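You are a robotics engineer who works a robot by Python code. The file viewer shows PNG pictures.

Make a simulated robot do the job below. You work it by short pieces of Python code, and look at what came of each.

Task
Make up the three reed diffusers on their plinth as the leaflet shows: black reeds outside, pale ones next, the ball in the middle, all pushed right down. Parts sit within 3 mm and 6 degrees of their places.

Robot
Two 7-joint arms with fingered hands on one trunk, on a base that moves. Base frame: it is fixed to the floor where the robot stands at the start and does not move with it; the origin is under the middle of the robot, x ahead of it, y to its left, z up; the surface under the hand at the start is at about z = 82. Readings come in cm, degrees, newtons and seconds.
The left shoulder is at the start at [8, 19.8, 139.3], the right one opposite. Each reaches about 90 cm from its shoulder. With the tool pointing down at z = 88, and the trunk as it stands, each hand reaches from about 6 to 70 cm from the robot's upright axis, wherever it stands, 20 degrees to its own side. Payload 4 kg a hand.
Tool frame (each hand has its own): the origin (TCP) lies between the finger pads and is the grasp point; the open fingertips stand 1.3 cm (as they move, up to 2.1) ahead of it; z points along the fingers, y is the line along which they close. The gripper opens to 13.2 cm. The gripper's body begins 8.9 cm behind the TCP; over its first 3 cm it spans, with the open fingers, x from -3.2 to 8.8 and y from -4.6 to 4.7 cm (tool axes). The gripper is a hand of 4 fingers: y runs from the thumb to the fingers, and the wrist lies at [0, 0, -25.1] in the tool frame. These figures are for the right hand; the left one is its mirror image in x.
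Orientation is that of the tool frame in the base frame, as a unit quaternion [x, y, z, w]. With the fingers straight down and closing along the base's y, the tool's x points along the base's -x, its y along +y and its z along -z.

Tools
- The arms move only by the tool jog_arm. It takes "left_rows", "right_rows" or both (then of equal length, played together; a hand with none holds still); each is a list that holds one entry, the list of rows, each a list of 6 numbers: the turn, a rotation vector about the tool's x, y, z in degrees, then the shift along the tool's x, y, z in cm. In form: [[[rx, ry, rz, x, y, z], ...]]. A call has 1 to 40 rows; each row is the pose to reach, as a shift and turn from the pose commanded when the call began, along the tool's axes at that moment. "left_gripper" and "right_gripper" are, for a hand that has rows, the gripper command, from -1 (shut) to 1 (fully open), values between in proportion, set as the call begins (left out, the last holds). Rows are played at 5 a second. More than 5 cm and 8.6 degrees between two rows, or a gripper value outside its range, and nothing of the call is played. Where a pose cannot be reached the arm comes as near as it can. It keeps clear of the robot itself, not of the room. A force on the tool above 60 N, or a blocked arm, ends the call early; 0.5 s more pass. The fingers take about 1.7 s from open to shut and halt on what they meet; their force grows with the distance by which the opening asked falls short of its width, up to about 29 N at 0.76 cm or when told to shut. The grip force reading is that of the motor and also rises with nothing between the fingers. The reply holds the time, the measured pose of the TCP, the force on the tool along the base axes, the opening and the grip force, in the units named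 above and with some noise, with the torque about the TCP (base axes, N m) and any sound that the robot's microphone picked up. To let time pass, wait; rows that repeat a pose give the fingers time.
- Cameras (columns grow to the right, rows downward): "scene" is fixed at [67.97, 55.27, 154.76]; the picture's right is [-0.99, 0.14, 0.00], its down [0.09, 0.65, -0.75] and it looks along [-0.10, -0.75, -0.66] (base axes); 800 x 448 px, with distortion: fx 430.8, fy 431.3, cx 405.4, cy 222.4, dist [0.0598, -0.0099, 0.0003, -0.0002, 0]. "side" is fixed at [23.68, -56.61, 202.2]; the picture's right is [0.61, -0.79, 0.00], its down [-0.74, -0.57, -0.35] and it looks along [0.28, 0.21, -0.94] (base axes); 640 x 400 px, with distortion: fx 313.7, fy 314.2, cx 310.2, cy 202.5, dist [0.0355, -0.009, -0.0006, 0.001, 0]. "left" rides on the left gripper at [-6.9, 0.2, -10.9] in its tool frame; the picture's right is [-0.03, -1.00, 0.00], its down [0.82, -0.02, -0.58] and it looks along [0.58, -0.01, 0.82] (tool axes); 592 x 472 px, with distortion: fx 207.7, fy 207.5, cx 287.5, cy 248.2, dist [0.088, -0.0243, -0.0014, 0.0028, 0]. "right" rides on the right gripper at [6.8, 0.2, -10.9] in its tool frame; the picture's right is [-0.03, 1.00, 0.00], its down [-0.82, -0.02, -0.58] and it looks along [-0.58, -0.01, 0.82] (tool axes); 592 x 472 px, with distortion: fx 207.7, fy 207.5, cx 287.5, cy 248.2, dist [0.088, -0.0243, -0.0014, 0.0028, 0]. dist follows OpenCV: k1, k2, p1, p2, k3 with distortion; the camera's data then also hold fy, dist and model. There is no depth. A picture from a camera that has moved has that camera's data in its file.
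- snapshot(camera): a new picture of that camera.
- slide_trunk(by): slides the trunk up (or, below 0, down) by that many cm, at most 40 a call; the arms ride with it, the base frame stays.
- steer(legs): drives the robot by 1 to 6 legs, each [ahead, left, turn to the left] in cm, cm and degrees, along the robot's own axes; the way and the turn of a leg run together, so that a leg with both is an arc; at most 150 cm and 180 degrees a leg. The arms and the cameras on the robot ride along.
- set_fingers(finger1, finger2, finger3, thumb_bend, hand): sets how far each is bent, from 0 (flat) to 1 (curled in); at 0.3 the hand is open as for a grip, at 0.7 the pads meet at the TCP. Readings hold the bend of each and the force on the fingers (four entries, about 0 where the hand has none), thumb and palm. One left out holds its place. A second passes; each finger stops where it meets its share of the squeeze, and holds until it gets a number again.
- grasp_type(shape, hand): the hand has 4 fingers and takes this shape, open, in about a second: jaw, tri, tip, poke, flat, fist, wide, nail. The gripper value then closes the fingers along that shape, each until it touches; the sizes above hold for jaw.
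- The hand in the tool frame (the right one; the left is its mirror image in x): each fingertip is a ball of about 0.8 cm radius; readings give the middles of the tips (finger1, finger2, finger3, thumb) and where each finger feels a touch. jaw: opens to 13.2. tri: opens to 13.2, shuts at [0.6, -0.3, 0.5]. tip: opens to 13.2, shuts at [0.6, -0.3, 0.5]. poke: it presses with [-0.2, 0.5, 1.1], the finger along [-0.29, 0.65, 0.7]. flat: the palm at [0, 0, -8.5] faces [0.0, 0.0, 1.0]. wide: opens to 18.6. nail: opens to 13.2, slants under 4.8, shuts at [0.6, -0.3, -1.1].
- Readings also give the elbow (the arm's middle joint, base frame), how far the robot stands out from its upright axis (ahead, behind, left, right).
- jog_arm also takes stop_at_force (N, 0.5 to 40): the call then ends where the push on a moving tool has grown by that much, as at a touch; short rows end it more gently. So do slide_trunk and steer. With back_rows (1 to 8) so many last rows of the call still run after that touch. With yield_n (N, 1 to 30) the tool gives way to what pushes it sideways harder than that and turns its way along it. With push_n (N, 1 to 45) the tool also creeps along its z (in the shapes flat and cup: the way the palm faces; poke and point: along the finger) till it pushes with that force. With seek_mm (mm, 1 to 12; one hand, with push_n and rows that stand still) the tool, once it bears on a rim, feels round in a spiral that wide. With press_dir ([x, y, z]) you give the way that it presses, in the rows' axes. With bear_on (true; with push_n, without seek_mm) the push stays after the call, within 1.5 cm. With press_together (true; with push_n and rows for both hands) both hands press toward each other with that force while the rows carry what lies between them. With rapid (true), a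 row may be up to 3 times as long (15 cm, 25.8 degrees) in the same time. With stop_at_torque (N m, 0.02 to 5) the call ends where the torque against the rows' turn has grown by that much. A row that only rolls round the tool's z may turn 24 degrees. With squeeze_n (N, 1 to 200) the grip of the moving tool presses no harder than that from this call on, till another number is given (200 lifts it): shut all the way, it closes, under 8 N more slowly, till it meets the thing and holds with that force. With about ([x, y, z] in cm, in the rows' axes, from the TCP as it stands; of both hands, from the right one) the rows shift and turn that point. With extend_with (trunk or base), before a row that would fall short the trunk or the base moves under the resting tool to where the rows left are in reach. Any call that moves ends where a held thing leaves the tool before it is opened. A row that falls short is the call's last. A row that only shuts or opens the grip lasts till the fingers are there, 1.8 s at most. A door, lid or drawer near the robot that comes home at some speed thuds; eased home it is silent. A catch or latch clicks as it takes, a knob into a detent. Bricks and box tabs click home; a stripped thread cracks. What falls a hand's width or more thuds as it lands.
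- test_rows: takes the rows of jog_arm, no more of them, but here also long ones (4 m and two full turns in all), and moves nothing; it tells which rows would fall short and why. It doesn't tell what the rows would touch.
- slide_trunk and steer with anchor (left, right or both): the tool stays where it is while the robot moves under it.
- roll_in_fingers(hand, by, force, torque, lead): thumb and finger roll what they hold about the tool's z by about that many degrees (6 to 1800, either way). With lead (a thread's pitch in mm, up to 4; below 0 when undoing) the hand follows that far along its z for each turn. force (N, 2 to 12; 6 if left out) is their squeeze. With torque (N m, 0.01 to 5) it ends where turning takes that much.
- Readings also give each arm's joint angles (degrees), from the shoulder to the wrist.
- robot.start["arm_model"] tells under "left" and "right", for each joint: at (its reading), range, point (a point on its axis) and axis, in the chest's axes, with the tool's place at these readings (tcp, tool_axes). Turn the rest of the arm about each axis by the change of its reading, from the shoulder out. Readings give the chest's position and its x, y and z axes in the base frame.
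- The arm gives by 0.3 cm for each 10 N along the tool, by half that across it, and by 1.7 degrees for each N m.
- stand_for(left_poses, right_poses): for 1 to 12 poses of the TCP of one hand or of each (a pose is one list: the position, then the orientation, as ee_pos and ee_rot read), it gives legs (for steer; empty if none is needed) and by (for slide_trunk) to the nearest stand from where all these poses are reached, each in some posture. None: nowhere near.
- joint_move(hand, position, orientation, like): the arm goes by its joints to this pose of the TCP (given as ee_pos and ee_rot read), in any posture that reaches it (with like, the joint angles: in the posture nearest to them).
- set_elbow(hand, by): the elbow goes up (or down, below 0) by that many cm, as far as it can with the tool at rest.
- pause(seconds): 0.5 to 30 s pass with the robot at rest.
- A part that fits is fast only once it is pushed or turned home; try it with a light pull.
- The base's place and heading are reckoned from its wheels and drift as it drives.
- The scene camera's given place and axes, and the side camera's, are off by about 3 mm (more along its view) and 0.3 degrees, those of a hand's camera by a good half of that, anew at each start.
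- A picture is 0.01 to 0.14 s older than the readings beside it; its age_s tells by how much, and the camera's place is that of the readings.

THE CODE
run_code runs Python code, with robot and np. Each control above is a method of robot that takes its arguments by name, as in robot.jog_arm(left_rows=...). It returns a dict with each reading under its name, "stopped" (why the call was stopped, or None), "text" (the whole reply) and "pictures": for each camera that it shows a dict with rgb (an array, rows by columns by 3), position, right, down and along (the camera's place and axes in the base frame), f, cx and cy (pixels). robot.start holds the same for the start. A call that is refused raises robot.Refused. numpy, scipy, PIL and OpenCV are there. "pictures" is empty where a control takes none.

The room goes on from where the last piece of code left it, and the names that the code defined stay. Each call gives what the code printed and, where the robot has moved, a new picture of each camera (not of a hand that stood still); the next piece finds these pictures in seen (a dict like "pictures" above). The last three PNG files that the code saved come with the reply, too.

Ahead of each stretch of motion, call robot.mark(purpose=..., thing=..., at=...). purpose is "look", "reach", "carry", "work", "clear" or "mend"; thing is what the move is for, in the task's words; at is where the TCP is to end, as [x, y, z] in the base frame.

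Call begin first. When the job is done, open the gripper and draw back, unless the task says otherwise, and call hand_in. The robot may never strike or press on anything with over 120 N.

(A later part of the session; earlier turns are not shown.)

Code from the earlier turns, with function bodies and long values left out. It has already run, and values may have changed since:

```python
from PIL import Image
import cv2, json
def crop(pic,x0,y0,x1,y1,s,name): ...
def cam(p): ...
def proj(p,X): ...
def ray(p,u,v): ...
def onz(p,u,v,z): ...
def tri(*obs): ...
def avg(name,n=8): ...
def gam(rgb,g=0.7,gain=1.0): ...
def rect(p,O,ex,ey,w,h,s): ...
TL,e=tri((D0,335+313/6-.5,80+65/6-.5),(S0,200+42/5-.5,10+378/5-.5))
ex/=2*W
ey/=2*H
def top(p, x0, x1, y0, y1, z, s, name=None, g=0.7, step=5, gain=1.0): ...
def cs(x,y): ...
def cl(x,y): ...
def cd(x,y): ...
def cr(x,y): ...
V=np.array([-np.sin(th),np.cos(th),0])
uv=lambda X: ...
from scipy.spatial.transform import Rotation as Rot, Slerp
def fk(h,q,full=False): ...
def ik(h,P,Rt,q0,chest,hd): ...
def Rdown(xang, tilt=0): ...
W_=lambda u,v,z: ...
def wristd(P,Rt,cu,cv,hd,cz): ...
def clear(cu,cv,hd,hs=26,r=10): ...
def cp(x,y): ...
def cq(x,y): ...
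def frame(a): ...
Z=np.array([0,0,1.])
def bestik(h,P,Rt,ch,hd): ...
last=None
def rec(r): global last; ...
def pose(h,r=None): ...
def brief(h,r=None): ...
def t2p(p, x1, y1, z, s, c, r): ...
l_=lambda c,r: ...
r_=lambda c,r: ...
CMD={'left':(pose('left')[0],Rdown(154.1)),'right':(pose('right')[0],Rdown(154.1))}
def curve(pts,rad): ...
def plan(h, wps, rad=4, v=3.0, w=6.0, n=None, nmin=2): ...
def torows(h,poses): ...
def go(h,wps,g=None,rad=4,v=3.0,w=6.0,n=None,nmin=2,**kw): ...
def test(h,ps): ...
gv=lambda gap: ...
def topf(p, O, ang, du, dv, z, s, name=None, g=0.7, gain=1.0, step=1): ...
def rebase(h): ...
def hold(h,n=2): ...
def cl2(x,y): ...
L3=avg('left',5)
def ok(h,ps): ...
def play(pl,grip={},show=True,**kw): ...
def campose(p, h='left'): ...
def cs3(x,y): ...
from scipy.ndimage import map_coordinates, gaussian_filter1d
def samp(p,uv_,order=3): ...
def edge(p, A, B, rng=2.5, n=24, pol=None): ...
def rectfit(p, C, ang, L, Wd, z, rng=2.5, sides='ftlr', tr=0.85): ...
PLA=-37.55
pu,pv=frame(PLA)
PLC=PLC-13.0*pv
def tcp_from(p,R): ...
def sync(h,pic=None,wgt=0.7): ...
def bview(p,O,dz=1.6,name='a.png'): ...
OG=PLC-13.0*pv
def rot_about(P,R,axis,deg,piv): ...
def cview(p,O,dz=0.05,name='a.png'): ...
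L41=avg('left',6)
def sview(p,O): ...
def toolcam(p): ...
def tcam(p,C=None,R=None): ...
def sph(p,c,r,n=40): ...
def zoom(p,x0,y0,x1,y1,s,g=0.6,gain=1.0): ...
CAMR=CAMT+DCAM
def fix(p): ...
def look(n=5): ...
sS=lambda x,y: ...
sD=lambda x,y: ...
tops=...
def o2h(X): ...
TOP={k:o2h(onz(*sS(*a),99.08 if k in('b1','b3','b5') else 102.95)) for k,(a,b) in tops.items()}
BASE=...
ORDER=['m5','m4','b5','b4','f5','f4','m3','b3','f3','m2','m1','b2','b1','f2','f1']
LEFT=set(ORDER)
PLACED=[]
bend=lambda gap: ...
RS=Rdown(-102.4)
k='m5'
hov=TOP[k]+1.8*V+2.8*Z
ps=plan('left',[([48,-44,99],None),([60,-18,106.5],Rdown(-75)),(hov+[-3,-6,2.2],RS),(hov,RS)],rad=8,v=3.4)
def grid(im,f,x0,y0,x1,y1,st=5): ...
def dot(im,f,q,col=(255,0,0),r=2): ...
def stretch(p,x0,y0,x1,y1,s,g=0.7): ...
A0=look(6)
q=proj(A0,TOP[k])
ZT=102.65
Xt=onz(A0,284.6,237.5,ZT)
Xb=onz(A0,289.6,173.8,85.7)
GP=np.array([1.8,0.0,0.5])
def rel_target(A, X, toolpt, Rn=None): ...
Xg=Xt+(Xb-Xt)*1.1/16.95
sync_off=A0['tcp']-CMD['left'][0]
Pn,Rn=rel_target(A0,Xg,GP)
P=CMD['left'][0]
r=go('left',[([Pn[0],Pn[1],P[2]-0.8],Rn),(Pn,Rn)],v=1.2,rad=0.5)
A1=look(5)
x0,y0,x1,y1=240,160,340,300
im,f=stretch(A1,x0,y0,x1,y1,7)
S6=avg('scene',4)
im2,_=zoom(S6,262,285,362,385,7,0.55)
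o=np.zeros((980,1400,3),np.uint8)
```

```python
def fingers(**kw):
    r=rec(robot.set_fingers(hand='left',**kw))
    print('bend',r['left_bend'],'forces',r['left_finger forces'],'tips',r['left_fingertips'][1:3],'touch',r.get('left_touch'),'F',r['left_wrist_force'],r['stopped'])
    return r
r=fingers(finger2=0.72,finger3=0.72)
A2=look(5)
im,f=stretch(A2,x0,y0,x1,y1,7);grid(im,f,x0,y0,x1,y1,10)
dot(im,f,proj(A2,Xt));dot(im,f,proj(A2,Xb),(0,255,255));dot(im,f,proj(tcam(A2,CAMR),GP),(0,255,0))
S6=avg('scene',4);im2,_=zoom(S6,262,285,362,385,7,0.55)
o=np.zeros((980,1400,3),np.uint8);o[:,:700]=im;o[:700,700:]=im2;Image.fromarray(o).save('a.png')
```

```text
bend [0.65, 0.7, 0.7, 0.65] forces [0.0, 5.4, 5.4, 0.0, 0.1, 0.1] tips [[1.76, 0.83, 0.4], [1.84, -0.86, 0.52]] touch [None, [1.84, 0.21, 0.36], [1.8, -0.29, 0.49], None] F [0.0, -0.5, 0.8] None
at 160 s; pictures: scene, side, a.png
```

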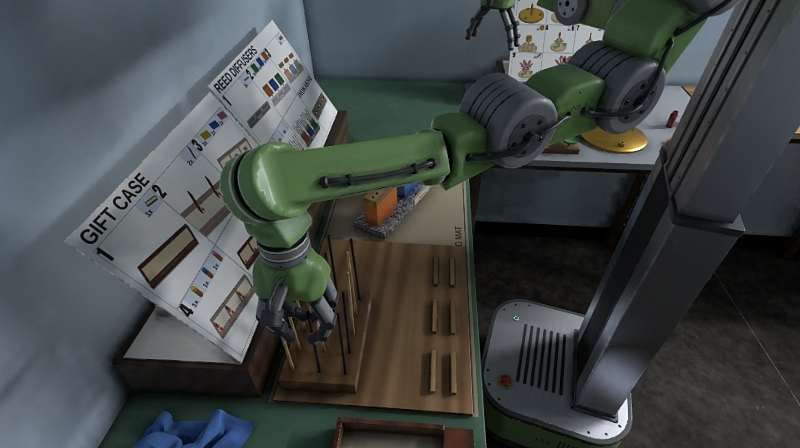

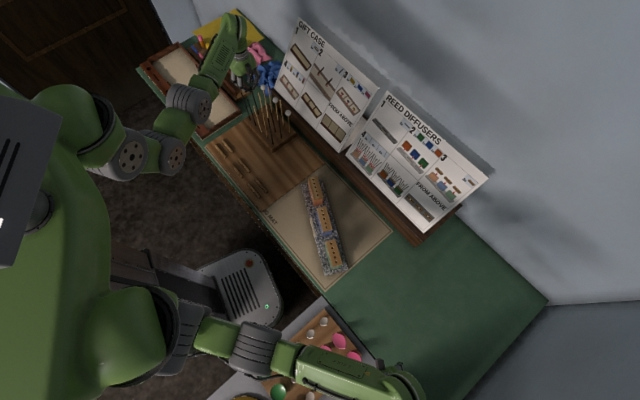

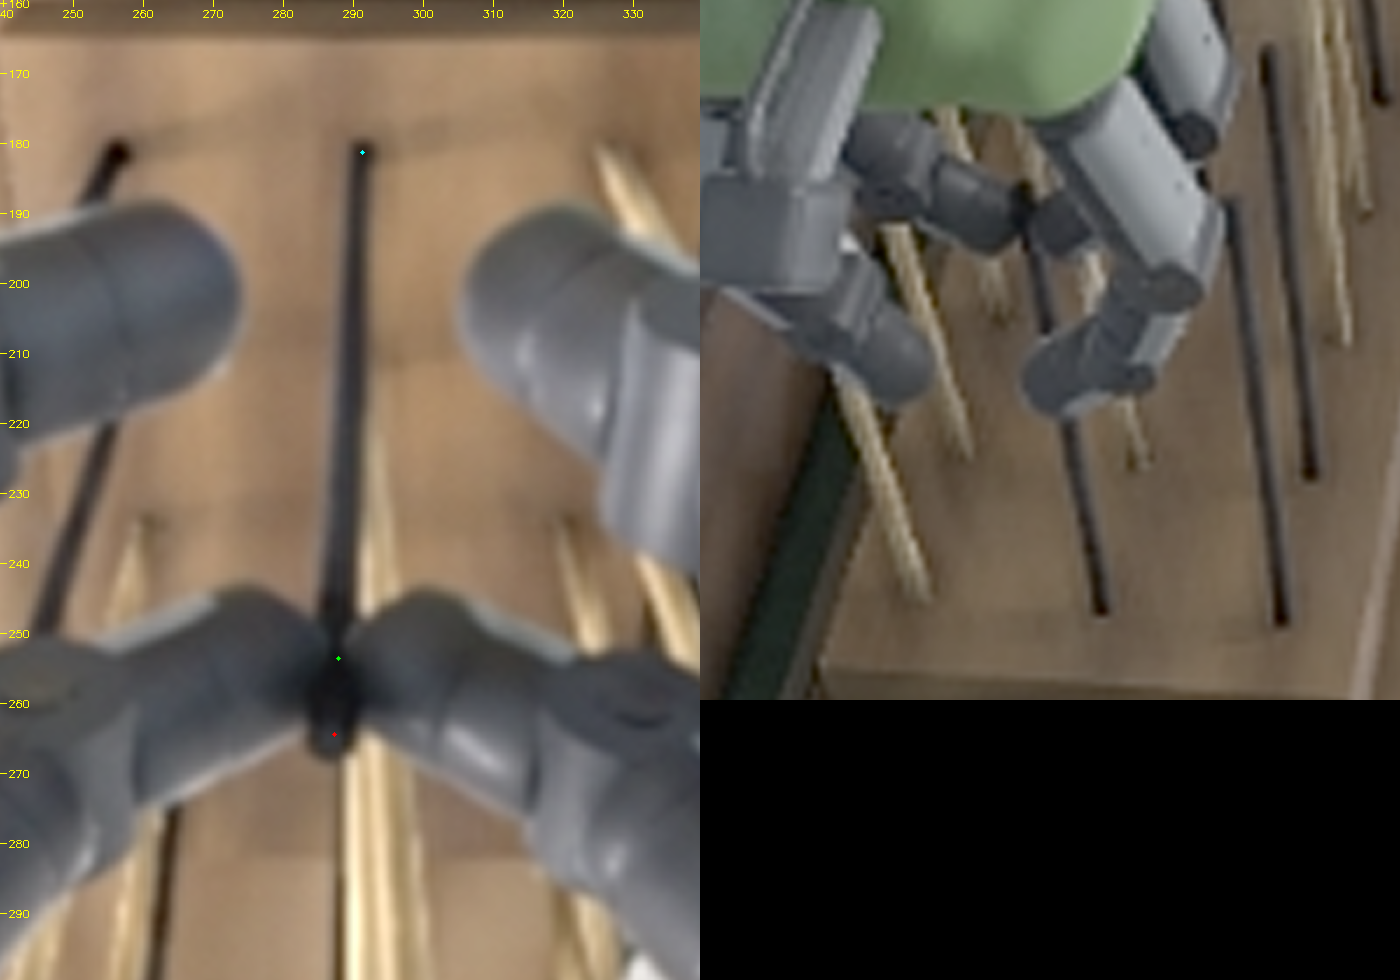

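```python
robot.mark(purpose='carry',thing='black reed',at=[float(x) for x in OG-6*pv+102*Z])
P,R=CMD['left'];ax=(Xt-Xb)/np.linalg.norm(Xt-Xb)
r=go('left',[(P+ax*6.0,None)],v=1.3)
print(r['left_finger forces'])
A3=look(5);S7=avg('scene',5)
im,f=stretch(A3,x0,150,x1,290,7);grid(im,f,x0,150,x1,290,10)
dot(im,f,proj(A3,Xb),(0,255,255))
im2,f2=zoom(S7,262,265,362,385,7,0.55);grid(im2,f2,262,265,362,385,10)
o=np.zeros((980,1400,3),np.uint8);o[:,:700]=im;o[:840,700:]=im2;Image.fromarray(o).save('a.png')
```

```text
left t 161.6 stop None P [ 76.89  16.84 108.14] xang -102.6 z [0.0, 0.0, -1.0] F [0.4, -1.1, -0.3] gap 1.8 grip 6.1 q [45.2, 29.0, 54.8, 18.7, 134.2, 128.3, -77.8]
   err [ 0.13 -0.15 -0.01] [ 0.    0.   -0.19]
    ['left_touch: [-, [1.88, 0.19, 0.36], [1.76, -0.27, 0.44], -]']
[0.0, 6.2, 6.1, 0.0, 0.0, 0.0]
at 162 s; pictures: scene, left, side, a.png
```

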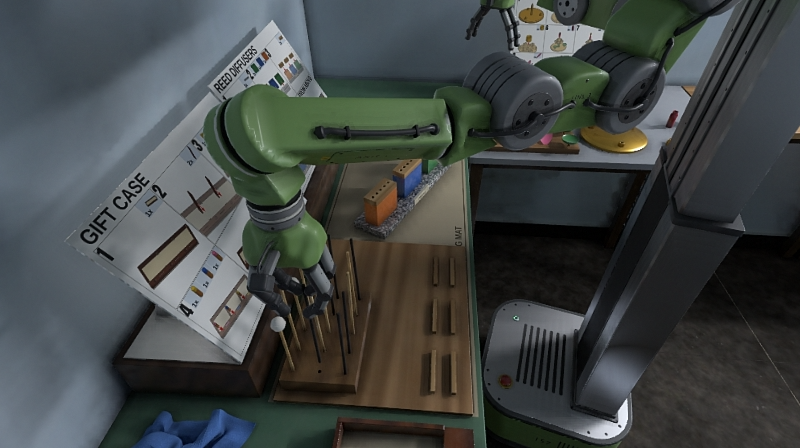

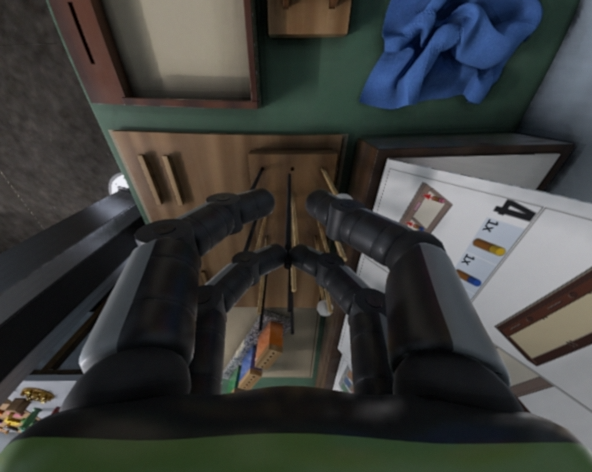

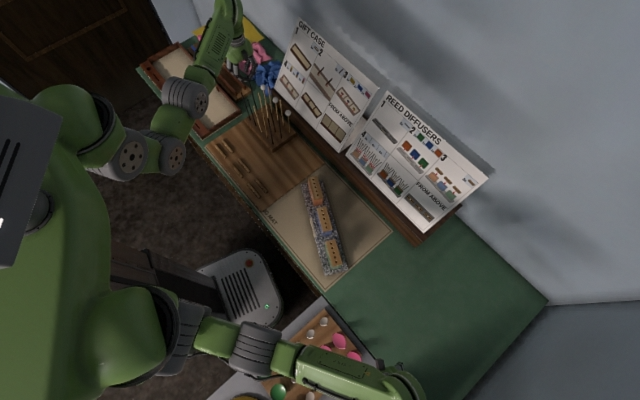

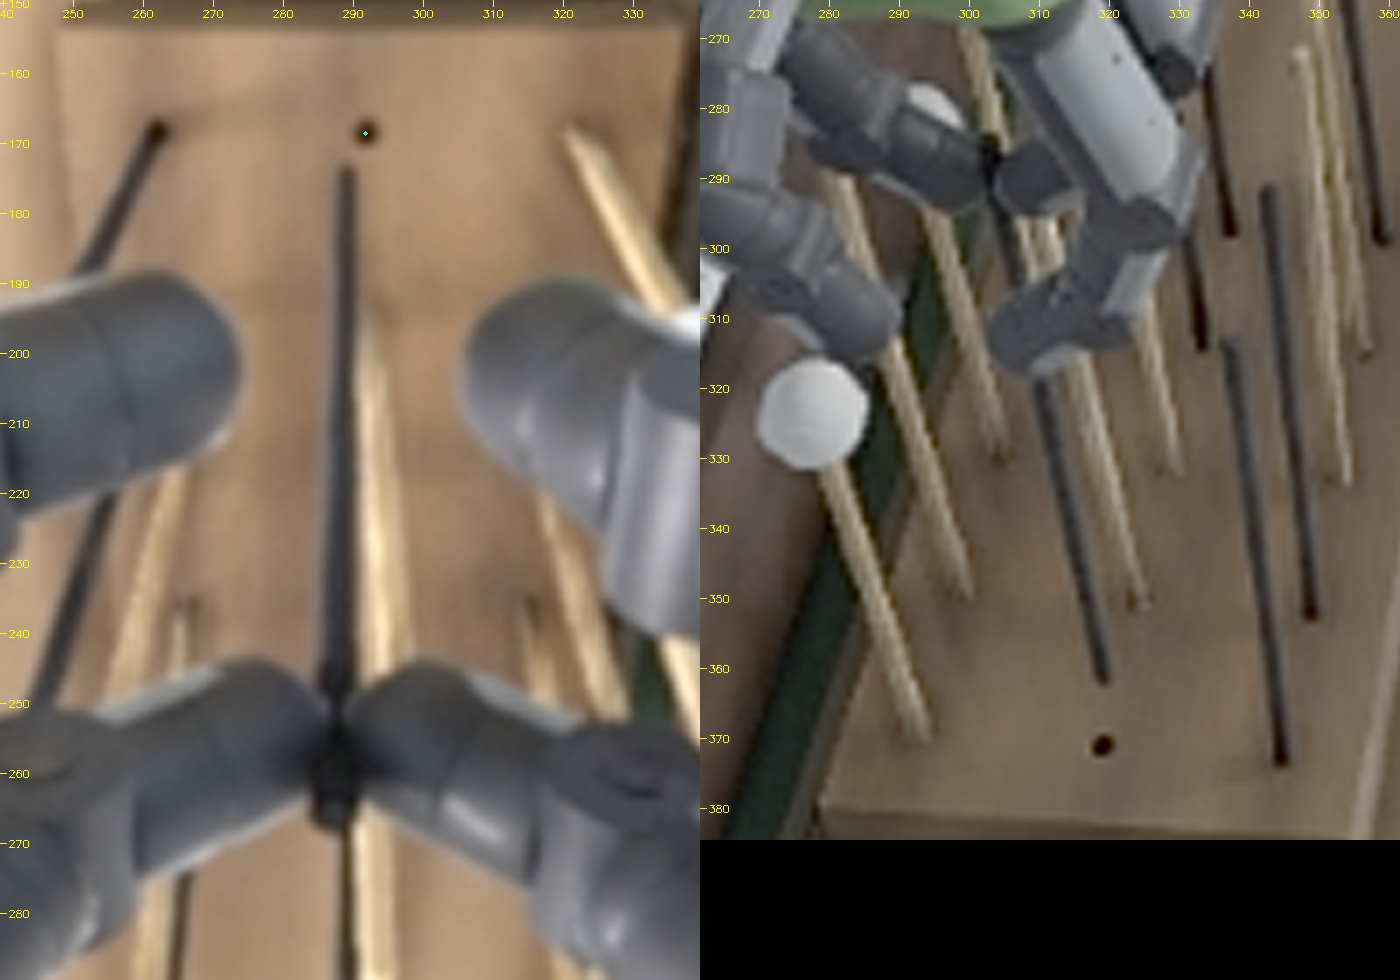

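```python
H=onz(A3,291.9,168.5,85.7);Hs=onz(S7,319.1,371.0,86.0)
Sx=dict(S7);Sx['position']=S7['position']+(H-Hs);print(H-Hs)
Xtip,e=tri((A3,289.1,174.2),(Sx,319.2,361.4));print(Xtip,e,uv(Xtip-H))
Xtop,e=tri((A3,287.0,265.2),(Sx,302.7,284.7));print(Xtop,e,'len',np.linalg.norm(Xtop-Xtip))
tt=lambda A,X:A['R'].T@(X-A['tcp'])
print('tip in tool',tt(A3,Xtip),'top',tt(A3,Xtop))
# leaflet: fan angle from the close view
Lf=fix(L3);TLh=o2h(TL);
ex_=Rot.from_euler('z',0.9,degrees=True).apply(ex)
im=rect(Lf,TLh+14*ey-0.5*ex+0*Z,ex,ey,20,17,45)
Image.fromarray(gam(im,0.9,1.5)).save('a.png')
crop(gam(L41['rgb'],0.6),500,340,592,450,10,'b.png')
```

```text
[-0.14  1.01 -0.3 ]
[76.67 14.99 88.88] [0.0, 0.0] [-0.44  0.07  3.18]
[ 76.45  15.01 108.47] [0.09, 0.09] len 19.594416885432103
tip in tool [ 1.92 -0.19 19.21] top [ 1.96  0.05 -0.39]
at 162 s; pictures: a.png, b.png
```

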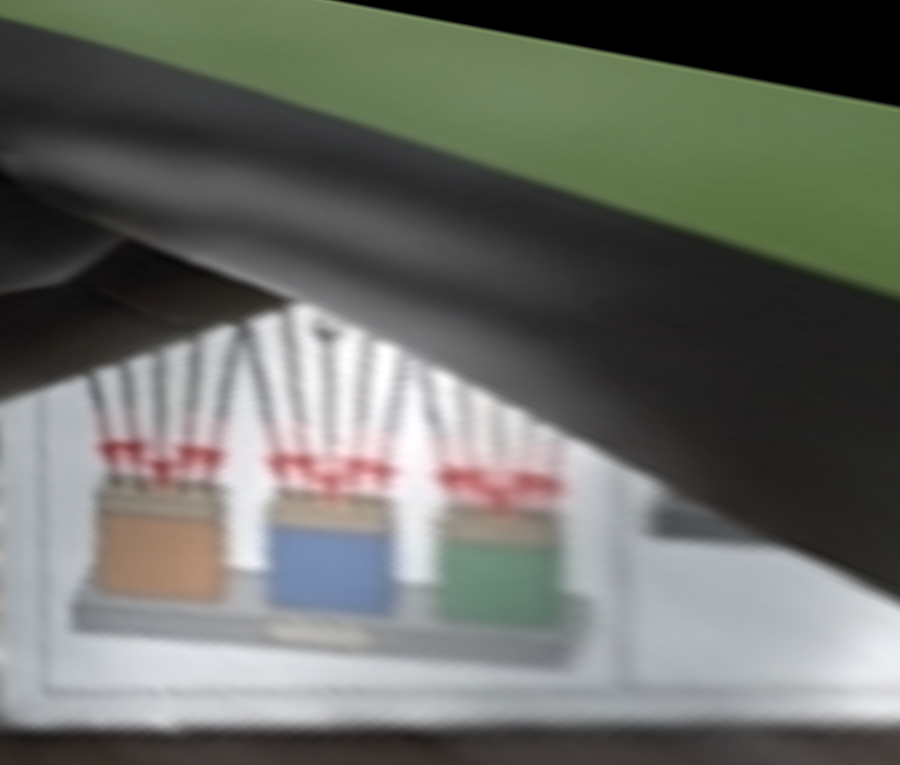

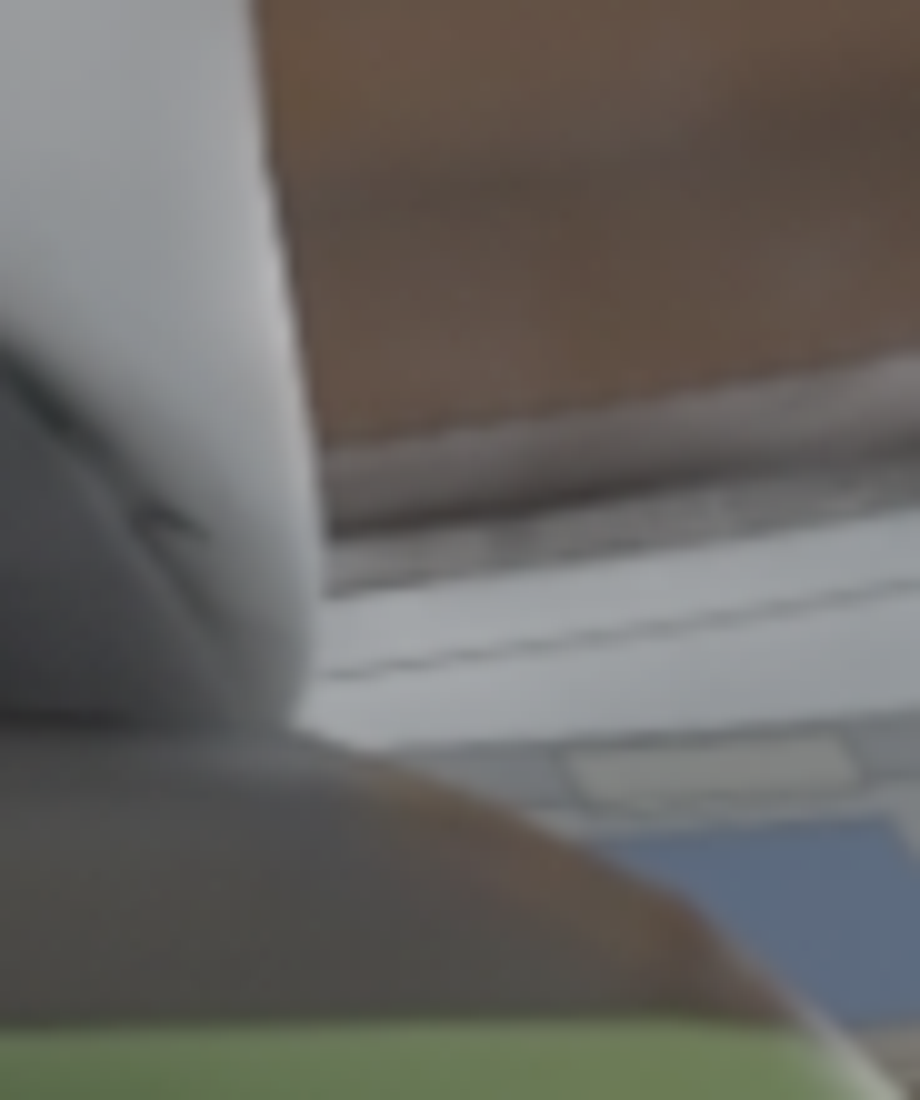

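```python
PLT=PLC-0.25*pv;ZC=91.7
HV=[-3.43,-1.71,0,1.71,3.43];HT=[-14,-7,0,7,14]
def hole(n):
    b,j=divmod(n,5);t=np.radians(HT[j])
    return PLT+(13.0*(b-1)+HV[j])*pv+ZC*Z,np.sin(t)*pv+np.cos(t)*Z
def align(R,d,a):
    w=R@d/np.linalg.norm(d);c=np.cross(w,-a);s=np.linalg.norm(c)
    return R if s<1e-9 else Rot.from_rotvec(c/s*np.arctan2(s,w@-a)).as_matrix()@R
def Rins(n,tip,grip):
    H,a=hole(n);z=-a;y=-pu;R=np.array([np.cross(y,z),y,z]).T
    return align(R,tip-grip,a)
def segd(a0,a1,b0,b1):
    t=np.linspace(0,1,41)[:,None];A=a0+(a1-a0)*t;d=b1-b0
    s=np.clip((A-b0)@d/(d@d),0,1)[:,None];return np.linalg.norm(A-(b0+s*d),axis=1).min()
def clearance(ps,tip,grip,skip=()):
    seq=[CMD['left']]+list(ps);out={}
    for (P0,R0_),(P1,R1_) in zip(seq[:-1],seq[1:]):
        for t in (0.25,0.5,0.75,1):
            a0=(P0+R0_@tip)*(1-t)+(P1+R1_@tip)*t;a1=(P0+R0_@grip)*(1-t)+(P1+R1_@grip)*t
            for kk in LEFT:
                if kk in skip: continue
                d=segd(a0,a1,BASE[kk],TOP[kk])-0.5
                if kk in('b1','b3','b5'): d=min(d,segd(a0,a1,TOP[kk],TOP[kk]+0.01*Z)-1.45)
                out[kk]=min(out.get(kk,99),d)
            for n in PLACED:
                H,a=hole(n);d=segd(a0,a1,H,H+a*(8.8 if n%5==2 else 11.4))-0.5
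                if n%5==2: d=min(d,segd(a0,a1,H+7.6*a,H+7.61*a)-1.45)
                out[n]=min(out.get(n,99),d)
            q=a0-PLT
            if abs(q@pu)<3.5 and abs(q@pv)<19.5: out['caps']=min(out.get('caps',99),a0[2]-ZC)
    return {k_:round(float(v),2) for k_,v in sorted(out.items(),key=lambda x:x[1])[:4]}
def carry_plan(n,tip,grip,via,hov=1.5,pre=[],v=2.8):
    H,a=hole(n);Rn=Rins(n,tip,grip);Rv=Rdown(PLA-90);R=CMD['left'][1]
    wps=[(np.array(X)-R@tip,R) for X in list(pre)+list(via)]
    E=H+hov*a
    if n<10: 
        X=PLT+15*pv+94.8*Z;wps.append((X-Rv@tip,Rv))
    X=H+3.0*a+(2.5 if n<10 else 2.0)*pv;X[2]=max(X[2],94.5)
    wps.append((X-Rn@tip,Rn));wps.append((E-Rn@tip,Rn))
    return plan('left',wps,rad=3,v=v)
TIP=np.array([1.92,-0.19,19.25]);GRIP=np.array([1.9,0.03,0.45])
n=0;LEFT.discard('m5')
CMD['left']=(0.5*(A3['tcp']+pose('left')[0]),CMD['left'][1])
ps=carry_plan(0,TIP,GRIP,[W_(70,34,89.5),W_(64.6,33,90),W_(64.6,12,91),W_(67,0,93.8)],v=3.2)
print(len(ps),clearance(ps,TIP,GRIP),ok('left',ps),ps[-1][0])
```

```text
36 {'f5': 1.4, 'caps': 1.46, 'f4': 2.35, 'f3': 2.5} True [ 42.99 -53.94 112.3 ]
at 162 s; pictures: scene, side
```

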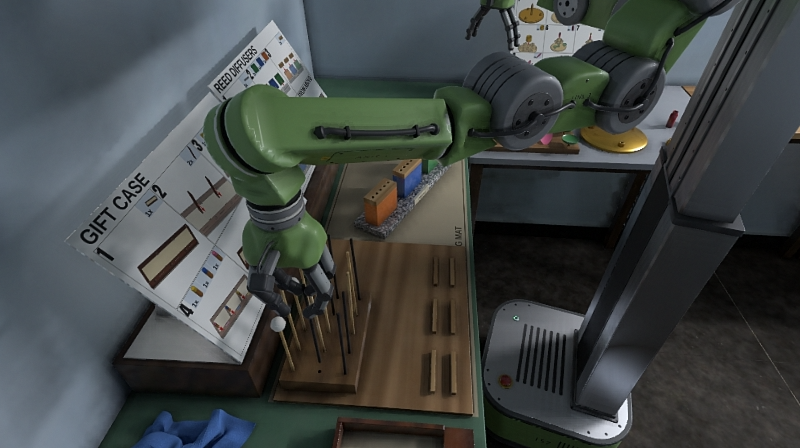

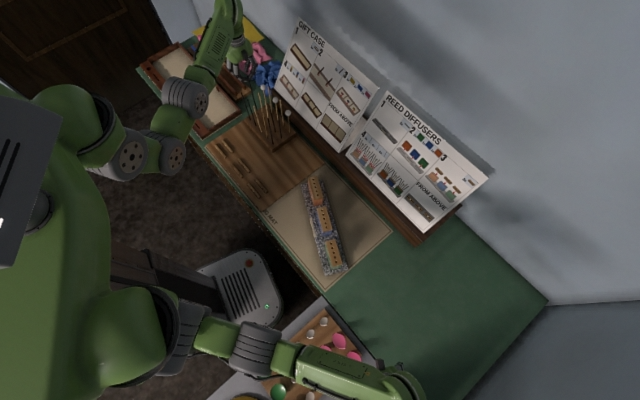

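```python
ps=carry_plan(0,TIP,GRIP,[W_(70,35,89.5),W_(64.2,34.2,90),W_(64.4,12,91),W_(67,0,93.8)],v=3.2)
print(len(ps),clearance(ps,TIP,GRIP))
if ok('left',ps): r=play({'left':ps})
A4=look(8)
def hview(A,n,tip,name='a.png',s=18,extra=None):
    H,a=hole(n);q=proj(A,H);qt=proj(tcam(A,CAMR),tip)
    x0,y0=round(q[0]-22),round(q[1]-38);x1,y1=x0+44,y0+62
    im,f=stretch(A,x0,y0,x1,y1,s);raw=im.copy();grid(im,f,x0,y0,x1,y1,2)
    for j in range(5): dot(im,f,proj(A,hole(5*(n//5)+j)[0]),(0,255,255))
    dot(im,f,qt,(255,0,0))
    Image.fromarray(im).save(name);print('hole px',q,'tip px',qt)
hview(A4,0,TIP)
topf(A4,PLT-13*pv,PLA,4,7,ZC,80,'b.png',g=0.6,step=0.5)
```

```text
37 {'caps': 1.46, 'f5': 2.43, 'f4': 2.7, 'f3': 2.82}
left t 170.0 stop None P [ 42.87 -53.87 112.36] xang -128.0 z [0.1367, 0.195, -0.9712] F [0.8, 0.6, 0.7] gap 1.8 grip 5.7 q [-49.1, 42.6, 40.5, 21.9, 106.9, 149.7, -28.1]
   err [-0.12  0.07  0.06] [-0.22  0.21 -0.43]
    ['left_touch: [-, [1.91, 0.23, 0.39], [1.78, -0.26, 0.48], -]']
hole px [290.59 170.83] tip px [289.08 174.12]
at 170 s; pictures: scene, left, side, a.png, b.png
```

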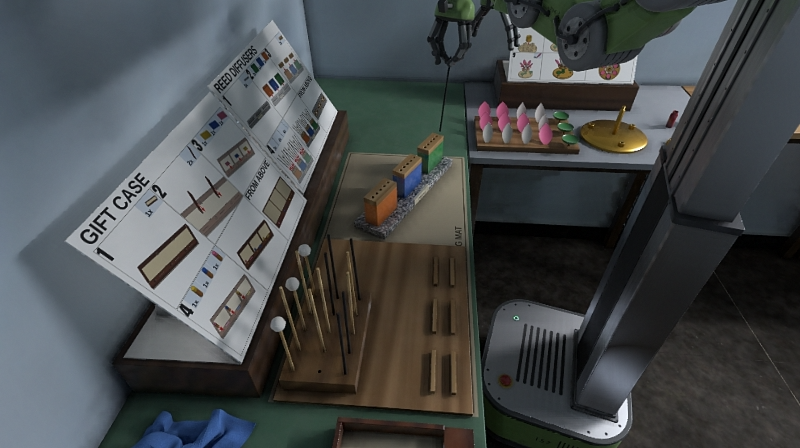

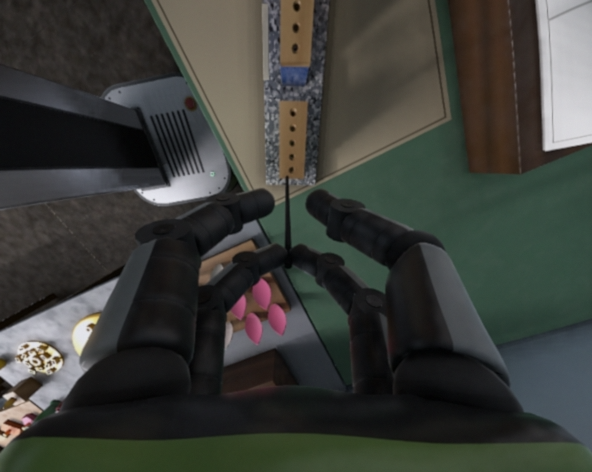

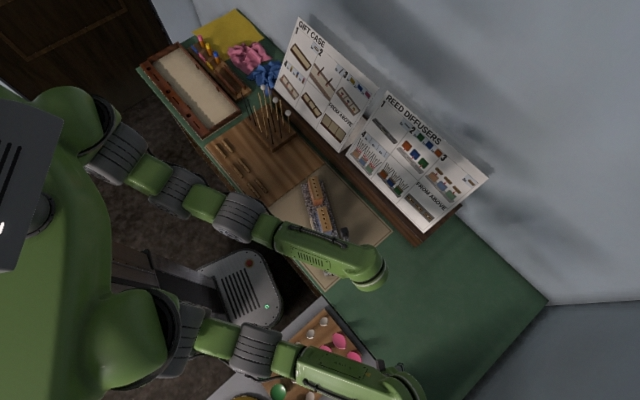

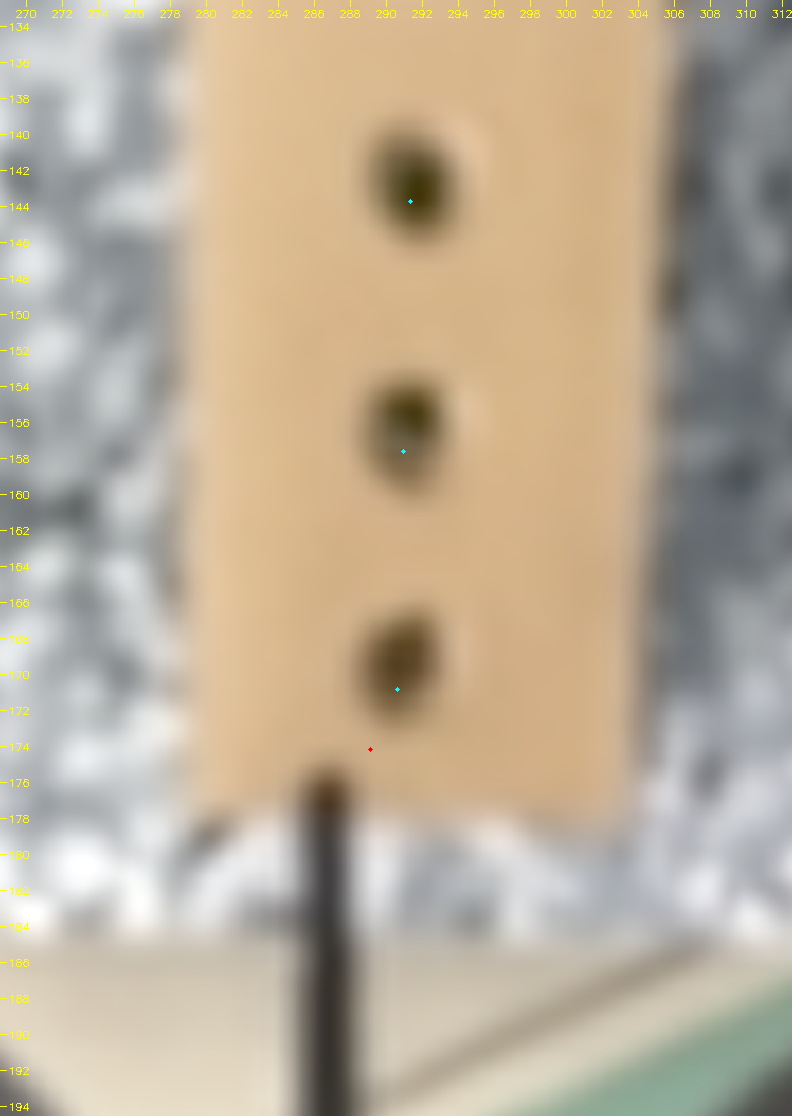

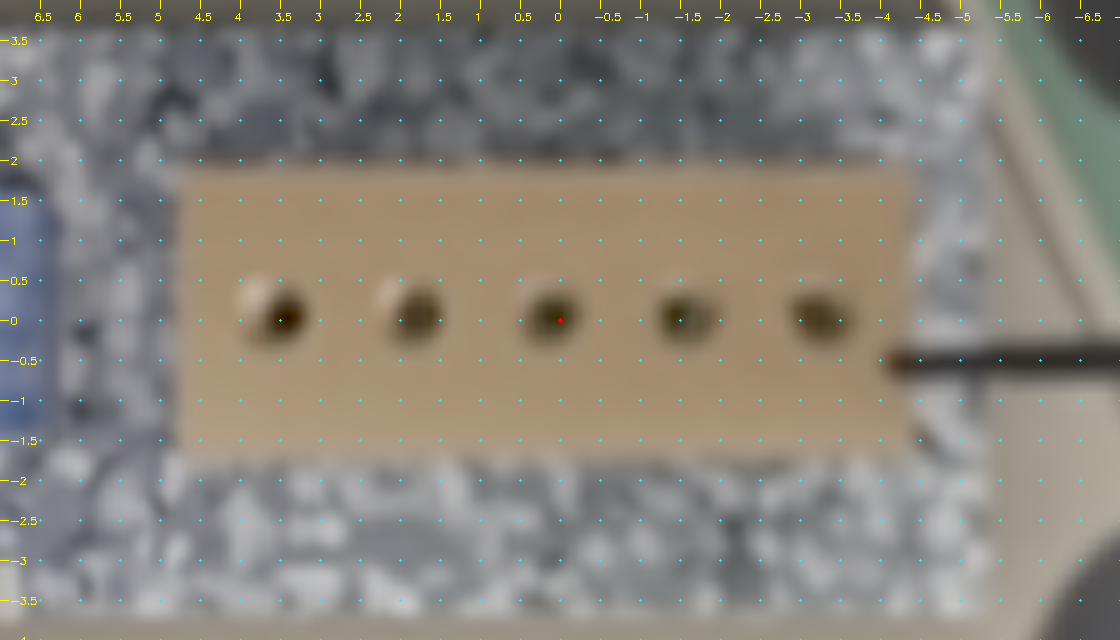

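```python
def capfit(A,b):
    C=PLT+13.0*(b-1)*pv+ZC*Z
    for it in range(3):
        rg=3 if it==0 else 1.3;m={}
        for nm,s_ in (('t',1),('f',-1)):
            pts=np.array([onz(A,e[0][0],e[0][1],ZC)-C for e in edge(A,C+1.8*s_*pu+3.9*pv,C+1.8*s_*pu-3.9*pv,rng=rg,n=45)]);m[nm]=pts@pu
        vv=[]
        for s_ in (1,-1):
            vv+= [(onz(A,e[0][0],e[0][1],ZC)-C)@pv for e in edge(A,C+0.85*s_*pu-4.6*pv,C+1.45*s_*pu-4.6*pv,rng=rg,n=9)]
        du=np.median((m['t']+m['f'])/2);dv=np.median(vv)+4.6;C=C+du*pu+dv*pv
    d=C-(PLT+13.0*(b-1)*pv)
    print('cap du,dv %.2f %.2f'%(d@pu,d@pv),'width',m['t']-m['f'],'mid',(m['t']+m['f'])/2,'far',np.array(vv))
    return np.array([d[0],d[1],0])
def tip_from(A,px,Lg):
    C,w=ray(tcam(A,CAMR),*px);d=C-GRIP;b=d@w;t=-b+np.sqrt(b*b-d@d+Lg*Lg);return C+t*w
def tipfit(A,tip,dark,Lg,rng=5.0):
    p=tcam(A,CAMR);q=proj(p,tip);g=proj(p,GRIP)
    best=None
    img=np.asarray(A['rgb'],float);lum=img.mean(2) if dark else img[...,1]+0.5*img[...,2]
    lum=np.log(lum+12)*(-1 if dark else 1)
    Sm=lambda Q:map_coordinates(lum,[Q[...,1],Q[...,0]],order=1)
    al=np.arange(4,22,0.5)
    sc=[];dxs=np.arange(-rng,rng+0.01,0.1)
    for dx in dxs:
        q1=q+[dx,0];d=(g-q1)/np.linalg.norm(g-q1);nn=np.array([-d[1],d[0]]);Q=q1+al[:,None]*d
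        c=(Sm(Q-0.6*nn)+Sm(Q+0.6*nn))/2;sc.append(np.mean(c-0.5*(Sm(Q-2.9*nn)+Sm(Q+2.9*nn))))
    q1=q+[dxs[int(np.argmax(sc))],0];d=(g-q1)/np.linalg.norm(g-q1);nn=np.array([-d[1],d[0]])
    s=np.arange(-9,9,0.1);Q=q1+s[:,None]*d;pr=Sm(Q)-0.5*(Sm(Q-3.2*nn)+Sm(Q+3.2*nn))
    gr=gaussian_filter1d(pr,7,order=1);gr[np.abs(s+1.5)>rng]=-9;se=s[np.argmax(gr)]
    return q1+(se+1.5)*d
def aim(A,n,px,Lg,off,hov,turn=True):
    tip=tip_from(A,px,Lg);H,a=hole(n);H=H+off
    P,R=CMD['left'];X=A['tcp']+A['R']@tip;dirw=A['R']@(tip-GRIP)/Lg
    e=X-H;h=e@a;lat=e-h*a;t=np.cross(a,pu)
    print('tip tool',tip,'height %.2f lateral u %.2f t %.2f'%(h,lat@pu,lat@t),'tilt err u %.1f t %.1f'%(np.degrees(dirw@pu),np.degrees(dirw@t)))
    Rr=align(A['R'],tip-GRIP,a) if turn else A['R'];Q=Rr@A['R'].T
    return tip,P+(H+hov*a-Rr@tip-A['tcp']),Q@R
def hview(A,n,px,off,name='a.png',s=16):
    H,a=hole(n);q=proj(A,H+off)
    x0,y0=round(q[0]-16),round(q[1]-20);x1,y1=x0+32,y0+44
    im,f=stretch(A,x0,y0,x1,y1,s);raw=im.copy();grid(raw,f,x0,y0,x1,y1,2)
    t=np.linspace(0,2*np.pi,24)[:,None]
    for j in range(5):
        Hj=hole(5*(n//5)+j)[0]+off;dot(im,f,proj(A,Hj+0.45*(np.cos(t)*pu+np.sin(t)*pv)),(0,255,255),1)
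    dot(im,f,np.array(px)+1.7*np.c_[np.cos(t),np.sin(t)],(255,0,0),1)
    Image.fromarray(np.hstack([raw,im])).save(name)
LG=18.8
off=capfit(A4,0);px=tipfit(A4,TIP,True,LG);print(px)
TIP,Pn,Rn=aim(A4,0,px,LG,off,0.5)
r=go('left',[(Pn,Rn)],v=0.5)
A5=look(8);off=capfit(A5,0);px=tipfit(A5,TIP,True,LG,3);print(px)
TIP,Pn,Rn=aim(A5,0,px,LG,off,0.2,False);hview(A5,0,px,off)
```

```text
cap du,dv 0.07 0.08 width [3.7  3.69 3.64] mid [-0.03 -0.    0.03] far [-4.51 -4.64 -4.75 -4.52 -4.52 -4.69]
[286.42 177.32]
tip tool [ 2.36  0.17 19.24] height 1.47 lateral u -0.65 t -0.56 tilt err u -1.0 t -1.5
left t 171.0 stop None P [ 43.28 -53.8  111.56] xang -127.5 z [0.1687, 0.209, -0.9633] F [0.1, 0.0, -0.6] gap 1.8 grip 5.9 q [-49.4, 43.3, 37.9, 22.7, 106.6, 147.8, -26.5]
   err [-0.12  0.11  0.14] [-0.02 -0.04  0.03]
    ['left_touch: [-, [1.93, 0.22, 0.42], [1.85, -0.29, 0.39], -]']
cap du,dv -0.05 -0.08 width [3.68 3.7  3.62] mid [-0.    0.01  0.05] far [-4.52 -4.61 -4.71 -4.54 -4.59 -4.75]
[286.53 178.12]
tip tool [ 2.47  0.15 19.24] height 0.57 lateral u 0.11 t 0.01 tilt err u -0.0 t -0.2
at 171 s; pictures: scene, left, side, a.png
```

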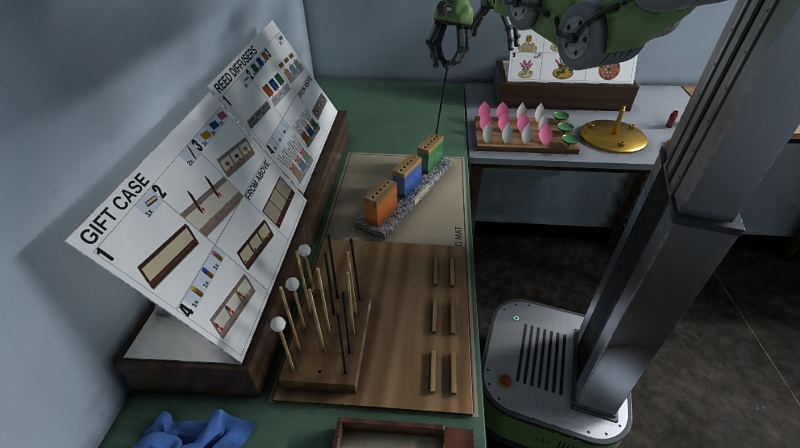

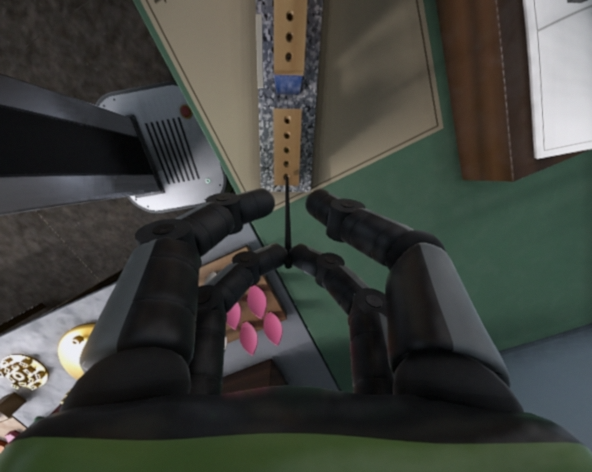

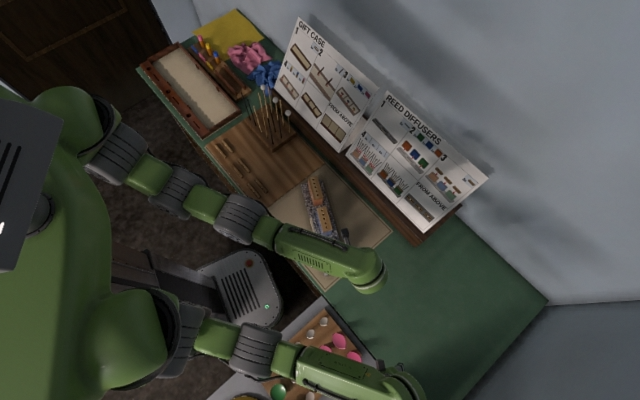

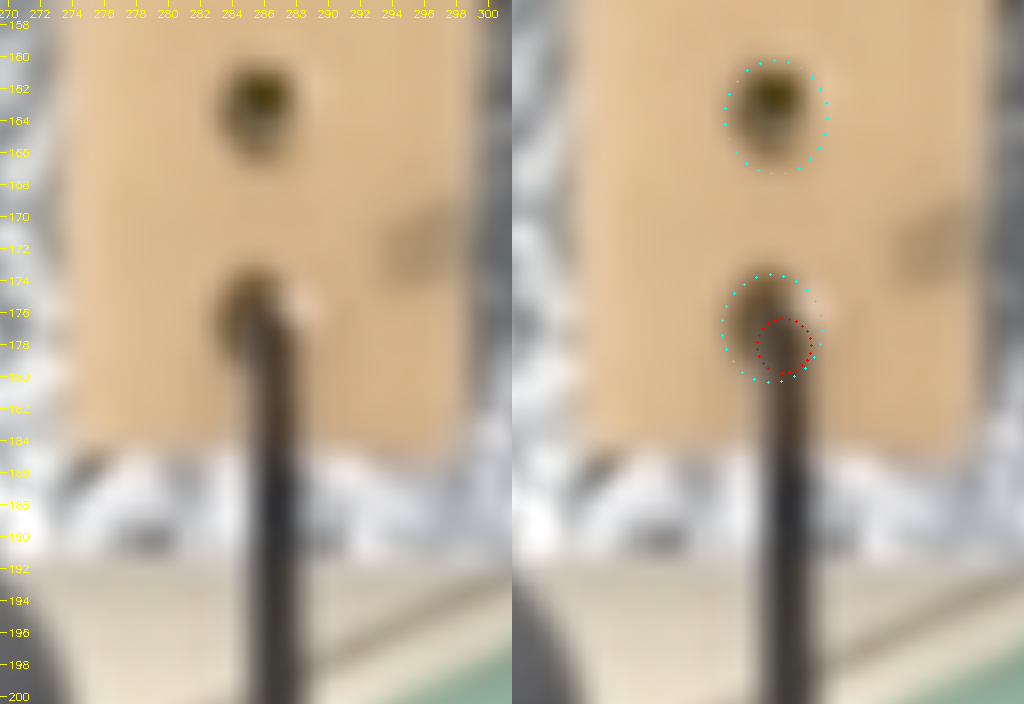

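```python
H,a=hole(0)
robot.mark(purpose='work',thing='black reed',at=[float(x) for x in Pn-8.7*a])
ps=[(Pn+0.1*a,Rn)]+[(Pn-d*a,Rn) for d in (0.2,0.5,0.9,1.5,2.2)]
r=play({'left':ps},stop_at_force=2.5)
print(r['left_finger forces'])
A6=look(6);off=capfit(A6,0);hview(A6,0,px,off)
S8=avg('scene',4);crop(gam(S8['rgb'],0.6),405,40,475,175,7,'b.png')
```

```text
left t 172.8 stop None P [ 43.61 -53.21 108.95] xang -127.5 z [0.166, 0.2099, -0.9635] F [0.7, 0.3, -0.1] gap 1.8 grip 6.1 q [-49.0, 40.5, 36.1, 26.2, 108.6, 145.3, -24.7]
   err [-0.08  0.16  0.02] [0.04 0.12 0.06]
    ['left_touch: [-, [1.85, 0.22, 0.35], [1.85, -0.31, 0.36], -]']
[0.0, 5.9, 5.9, 0.0, 0.0, 0.1]
cap du,dv 0.02 -0.01 width [3.69 3.68 3.63] mid [-0.02 -0.    0.01] far [-4.58 -4.63 -4.64 -4.59 -4.54 -4.64]
at 173 s; pictures: scene, left, side, a.png, b.png
```

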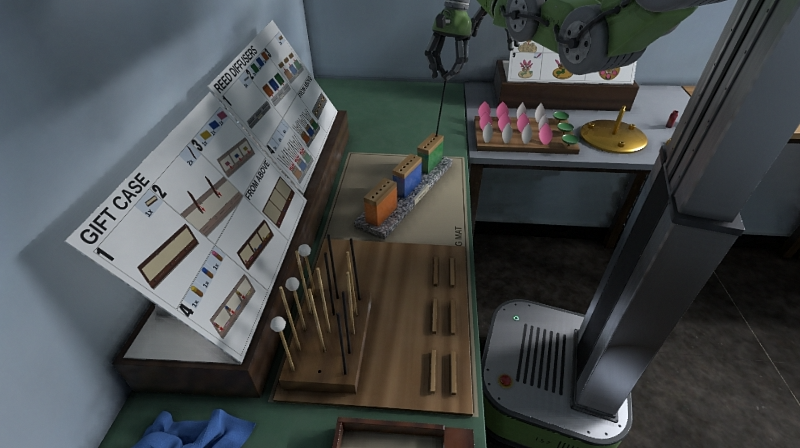

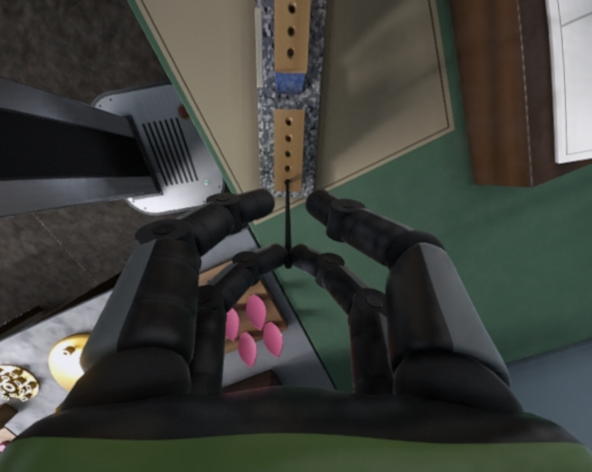

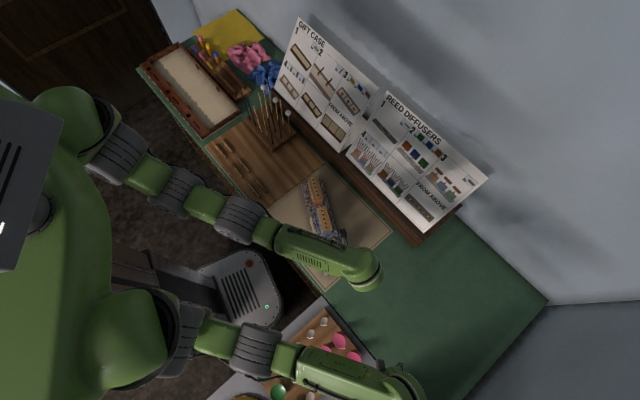

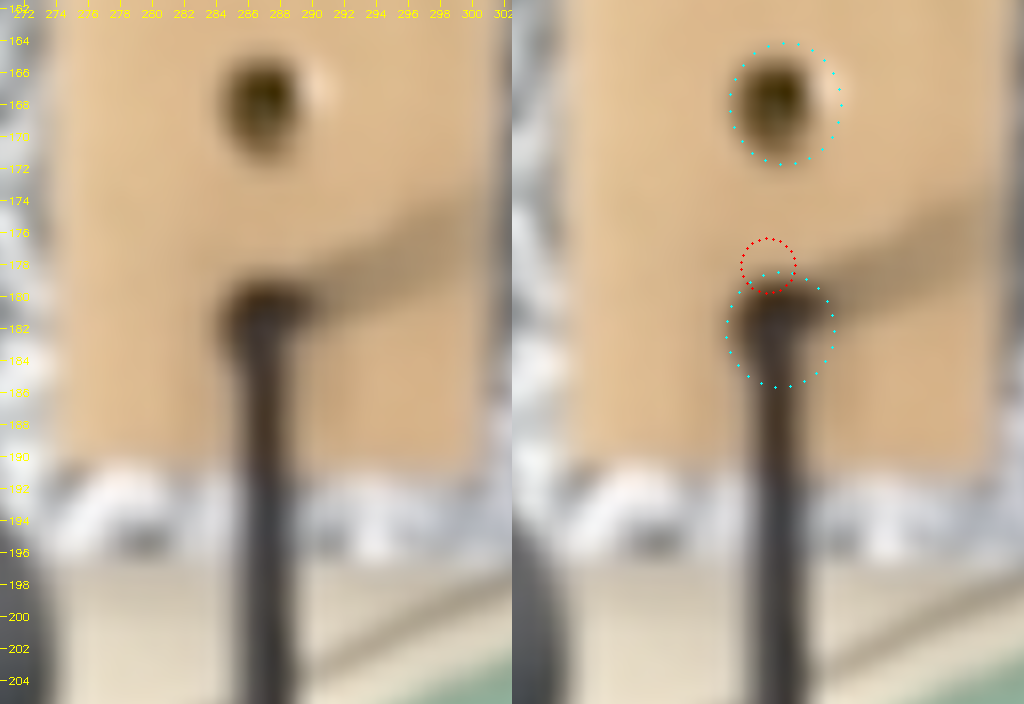

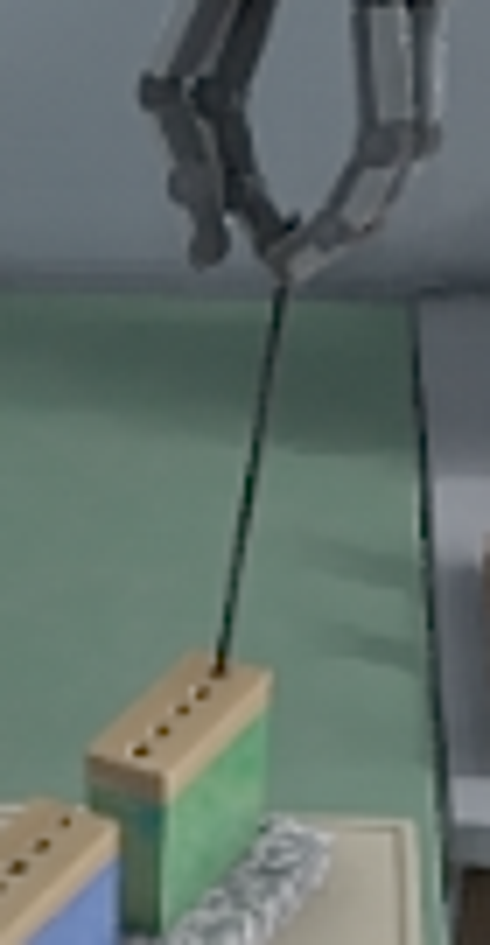

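```python
P,R=CMD['left']
ps=[(P-d*a,R) for d in np.r_[np.arange(0.5,5.6,0.5),np.arange(5.75,7.6,0.25)]]
r=play({'left':ps},stop_at_force=3)
def depth(A,n,Lg,off):
    H,a=hole(n);G=A['tcp']+A['R']@GRIP;e=G-(H+off);t=np.cross(a,pu)
    print('depth %.2f'%(Lg-e@a),'grip lateral u %.2f t %.2f'%(e@pu,e@t));return Lg-e@a
print(r['left_finger forces'])
A7=look(6);off=capfit(A7,0);depth(A7,0,LG,off)
im,f=stretch(A7,250,170,330,290,7);grid(im,f,250,170,330,290,10);Image.fromarray(im).save('a.png')
```

```text
left t 176.9 stop stopped in row 18 (left hand): the force on the tool changed by as much as was asked; the commanded pose now lies on the row's line, as far along as the tool got P [ 44.51 -52.01 102.68] xang -127.5 z [0.166, 0.2099, -0.9635] F [-0.1, -0.7, 0.5] gap 1.8 grip 6.7 q [-47.9, 37.6, 27.5, 33.2, 115.7, 136.1, -17.9]
   err [-0.29 -0.08  1.03] [0.04 0.12 0.06]
    ['left_touch: [-, [1.84, 0.12, 0.36], [1.8, -0.31, 0.46], -]', "stopped in row 18 (left hand): the force on the tool changed by as much as was asked; the commanded pose now lies on the row's line, as far along as the tool got"]
[0.0, 6.8, 6.8, 0.1, 0.0, 0.1]
cap du,dv 0.23 -0.11 width [3.64 3.65 3.65] mid [-0.   -0.01  0.02] far [-4.54 -4.58 -4.62 -4.69 -4.69 -4.65]
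depth 8.55 grip lateral u -0.07 t 0.06
at 177 s; pictures: scene, left, side, a.png
```

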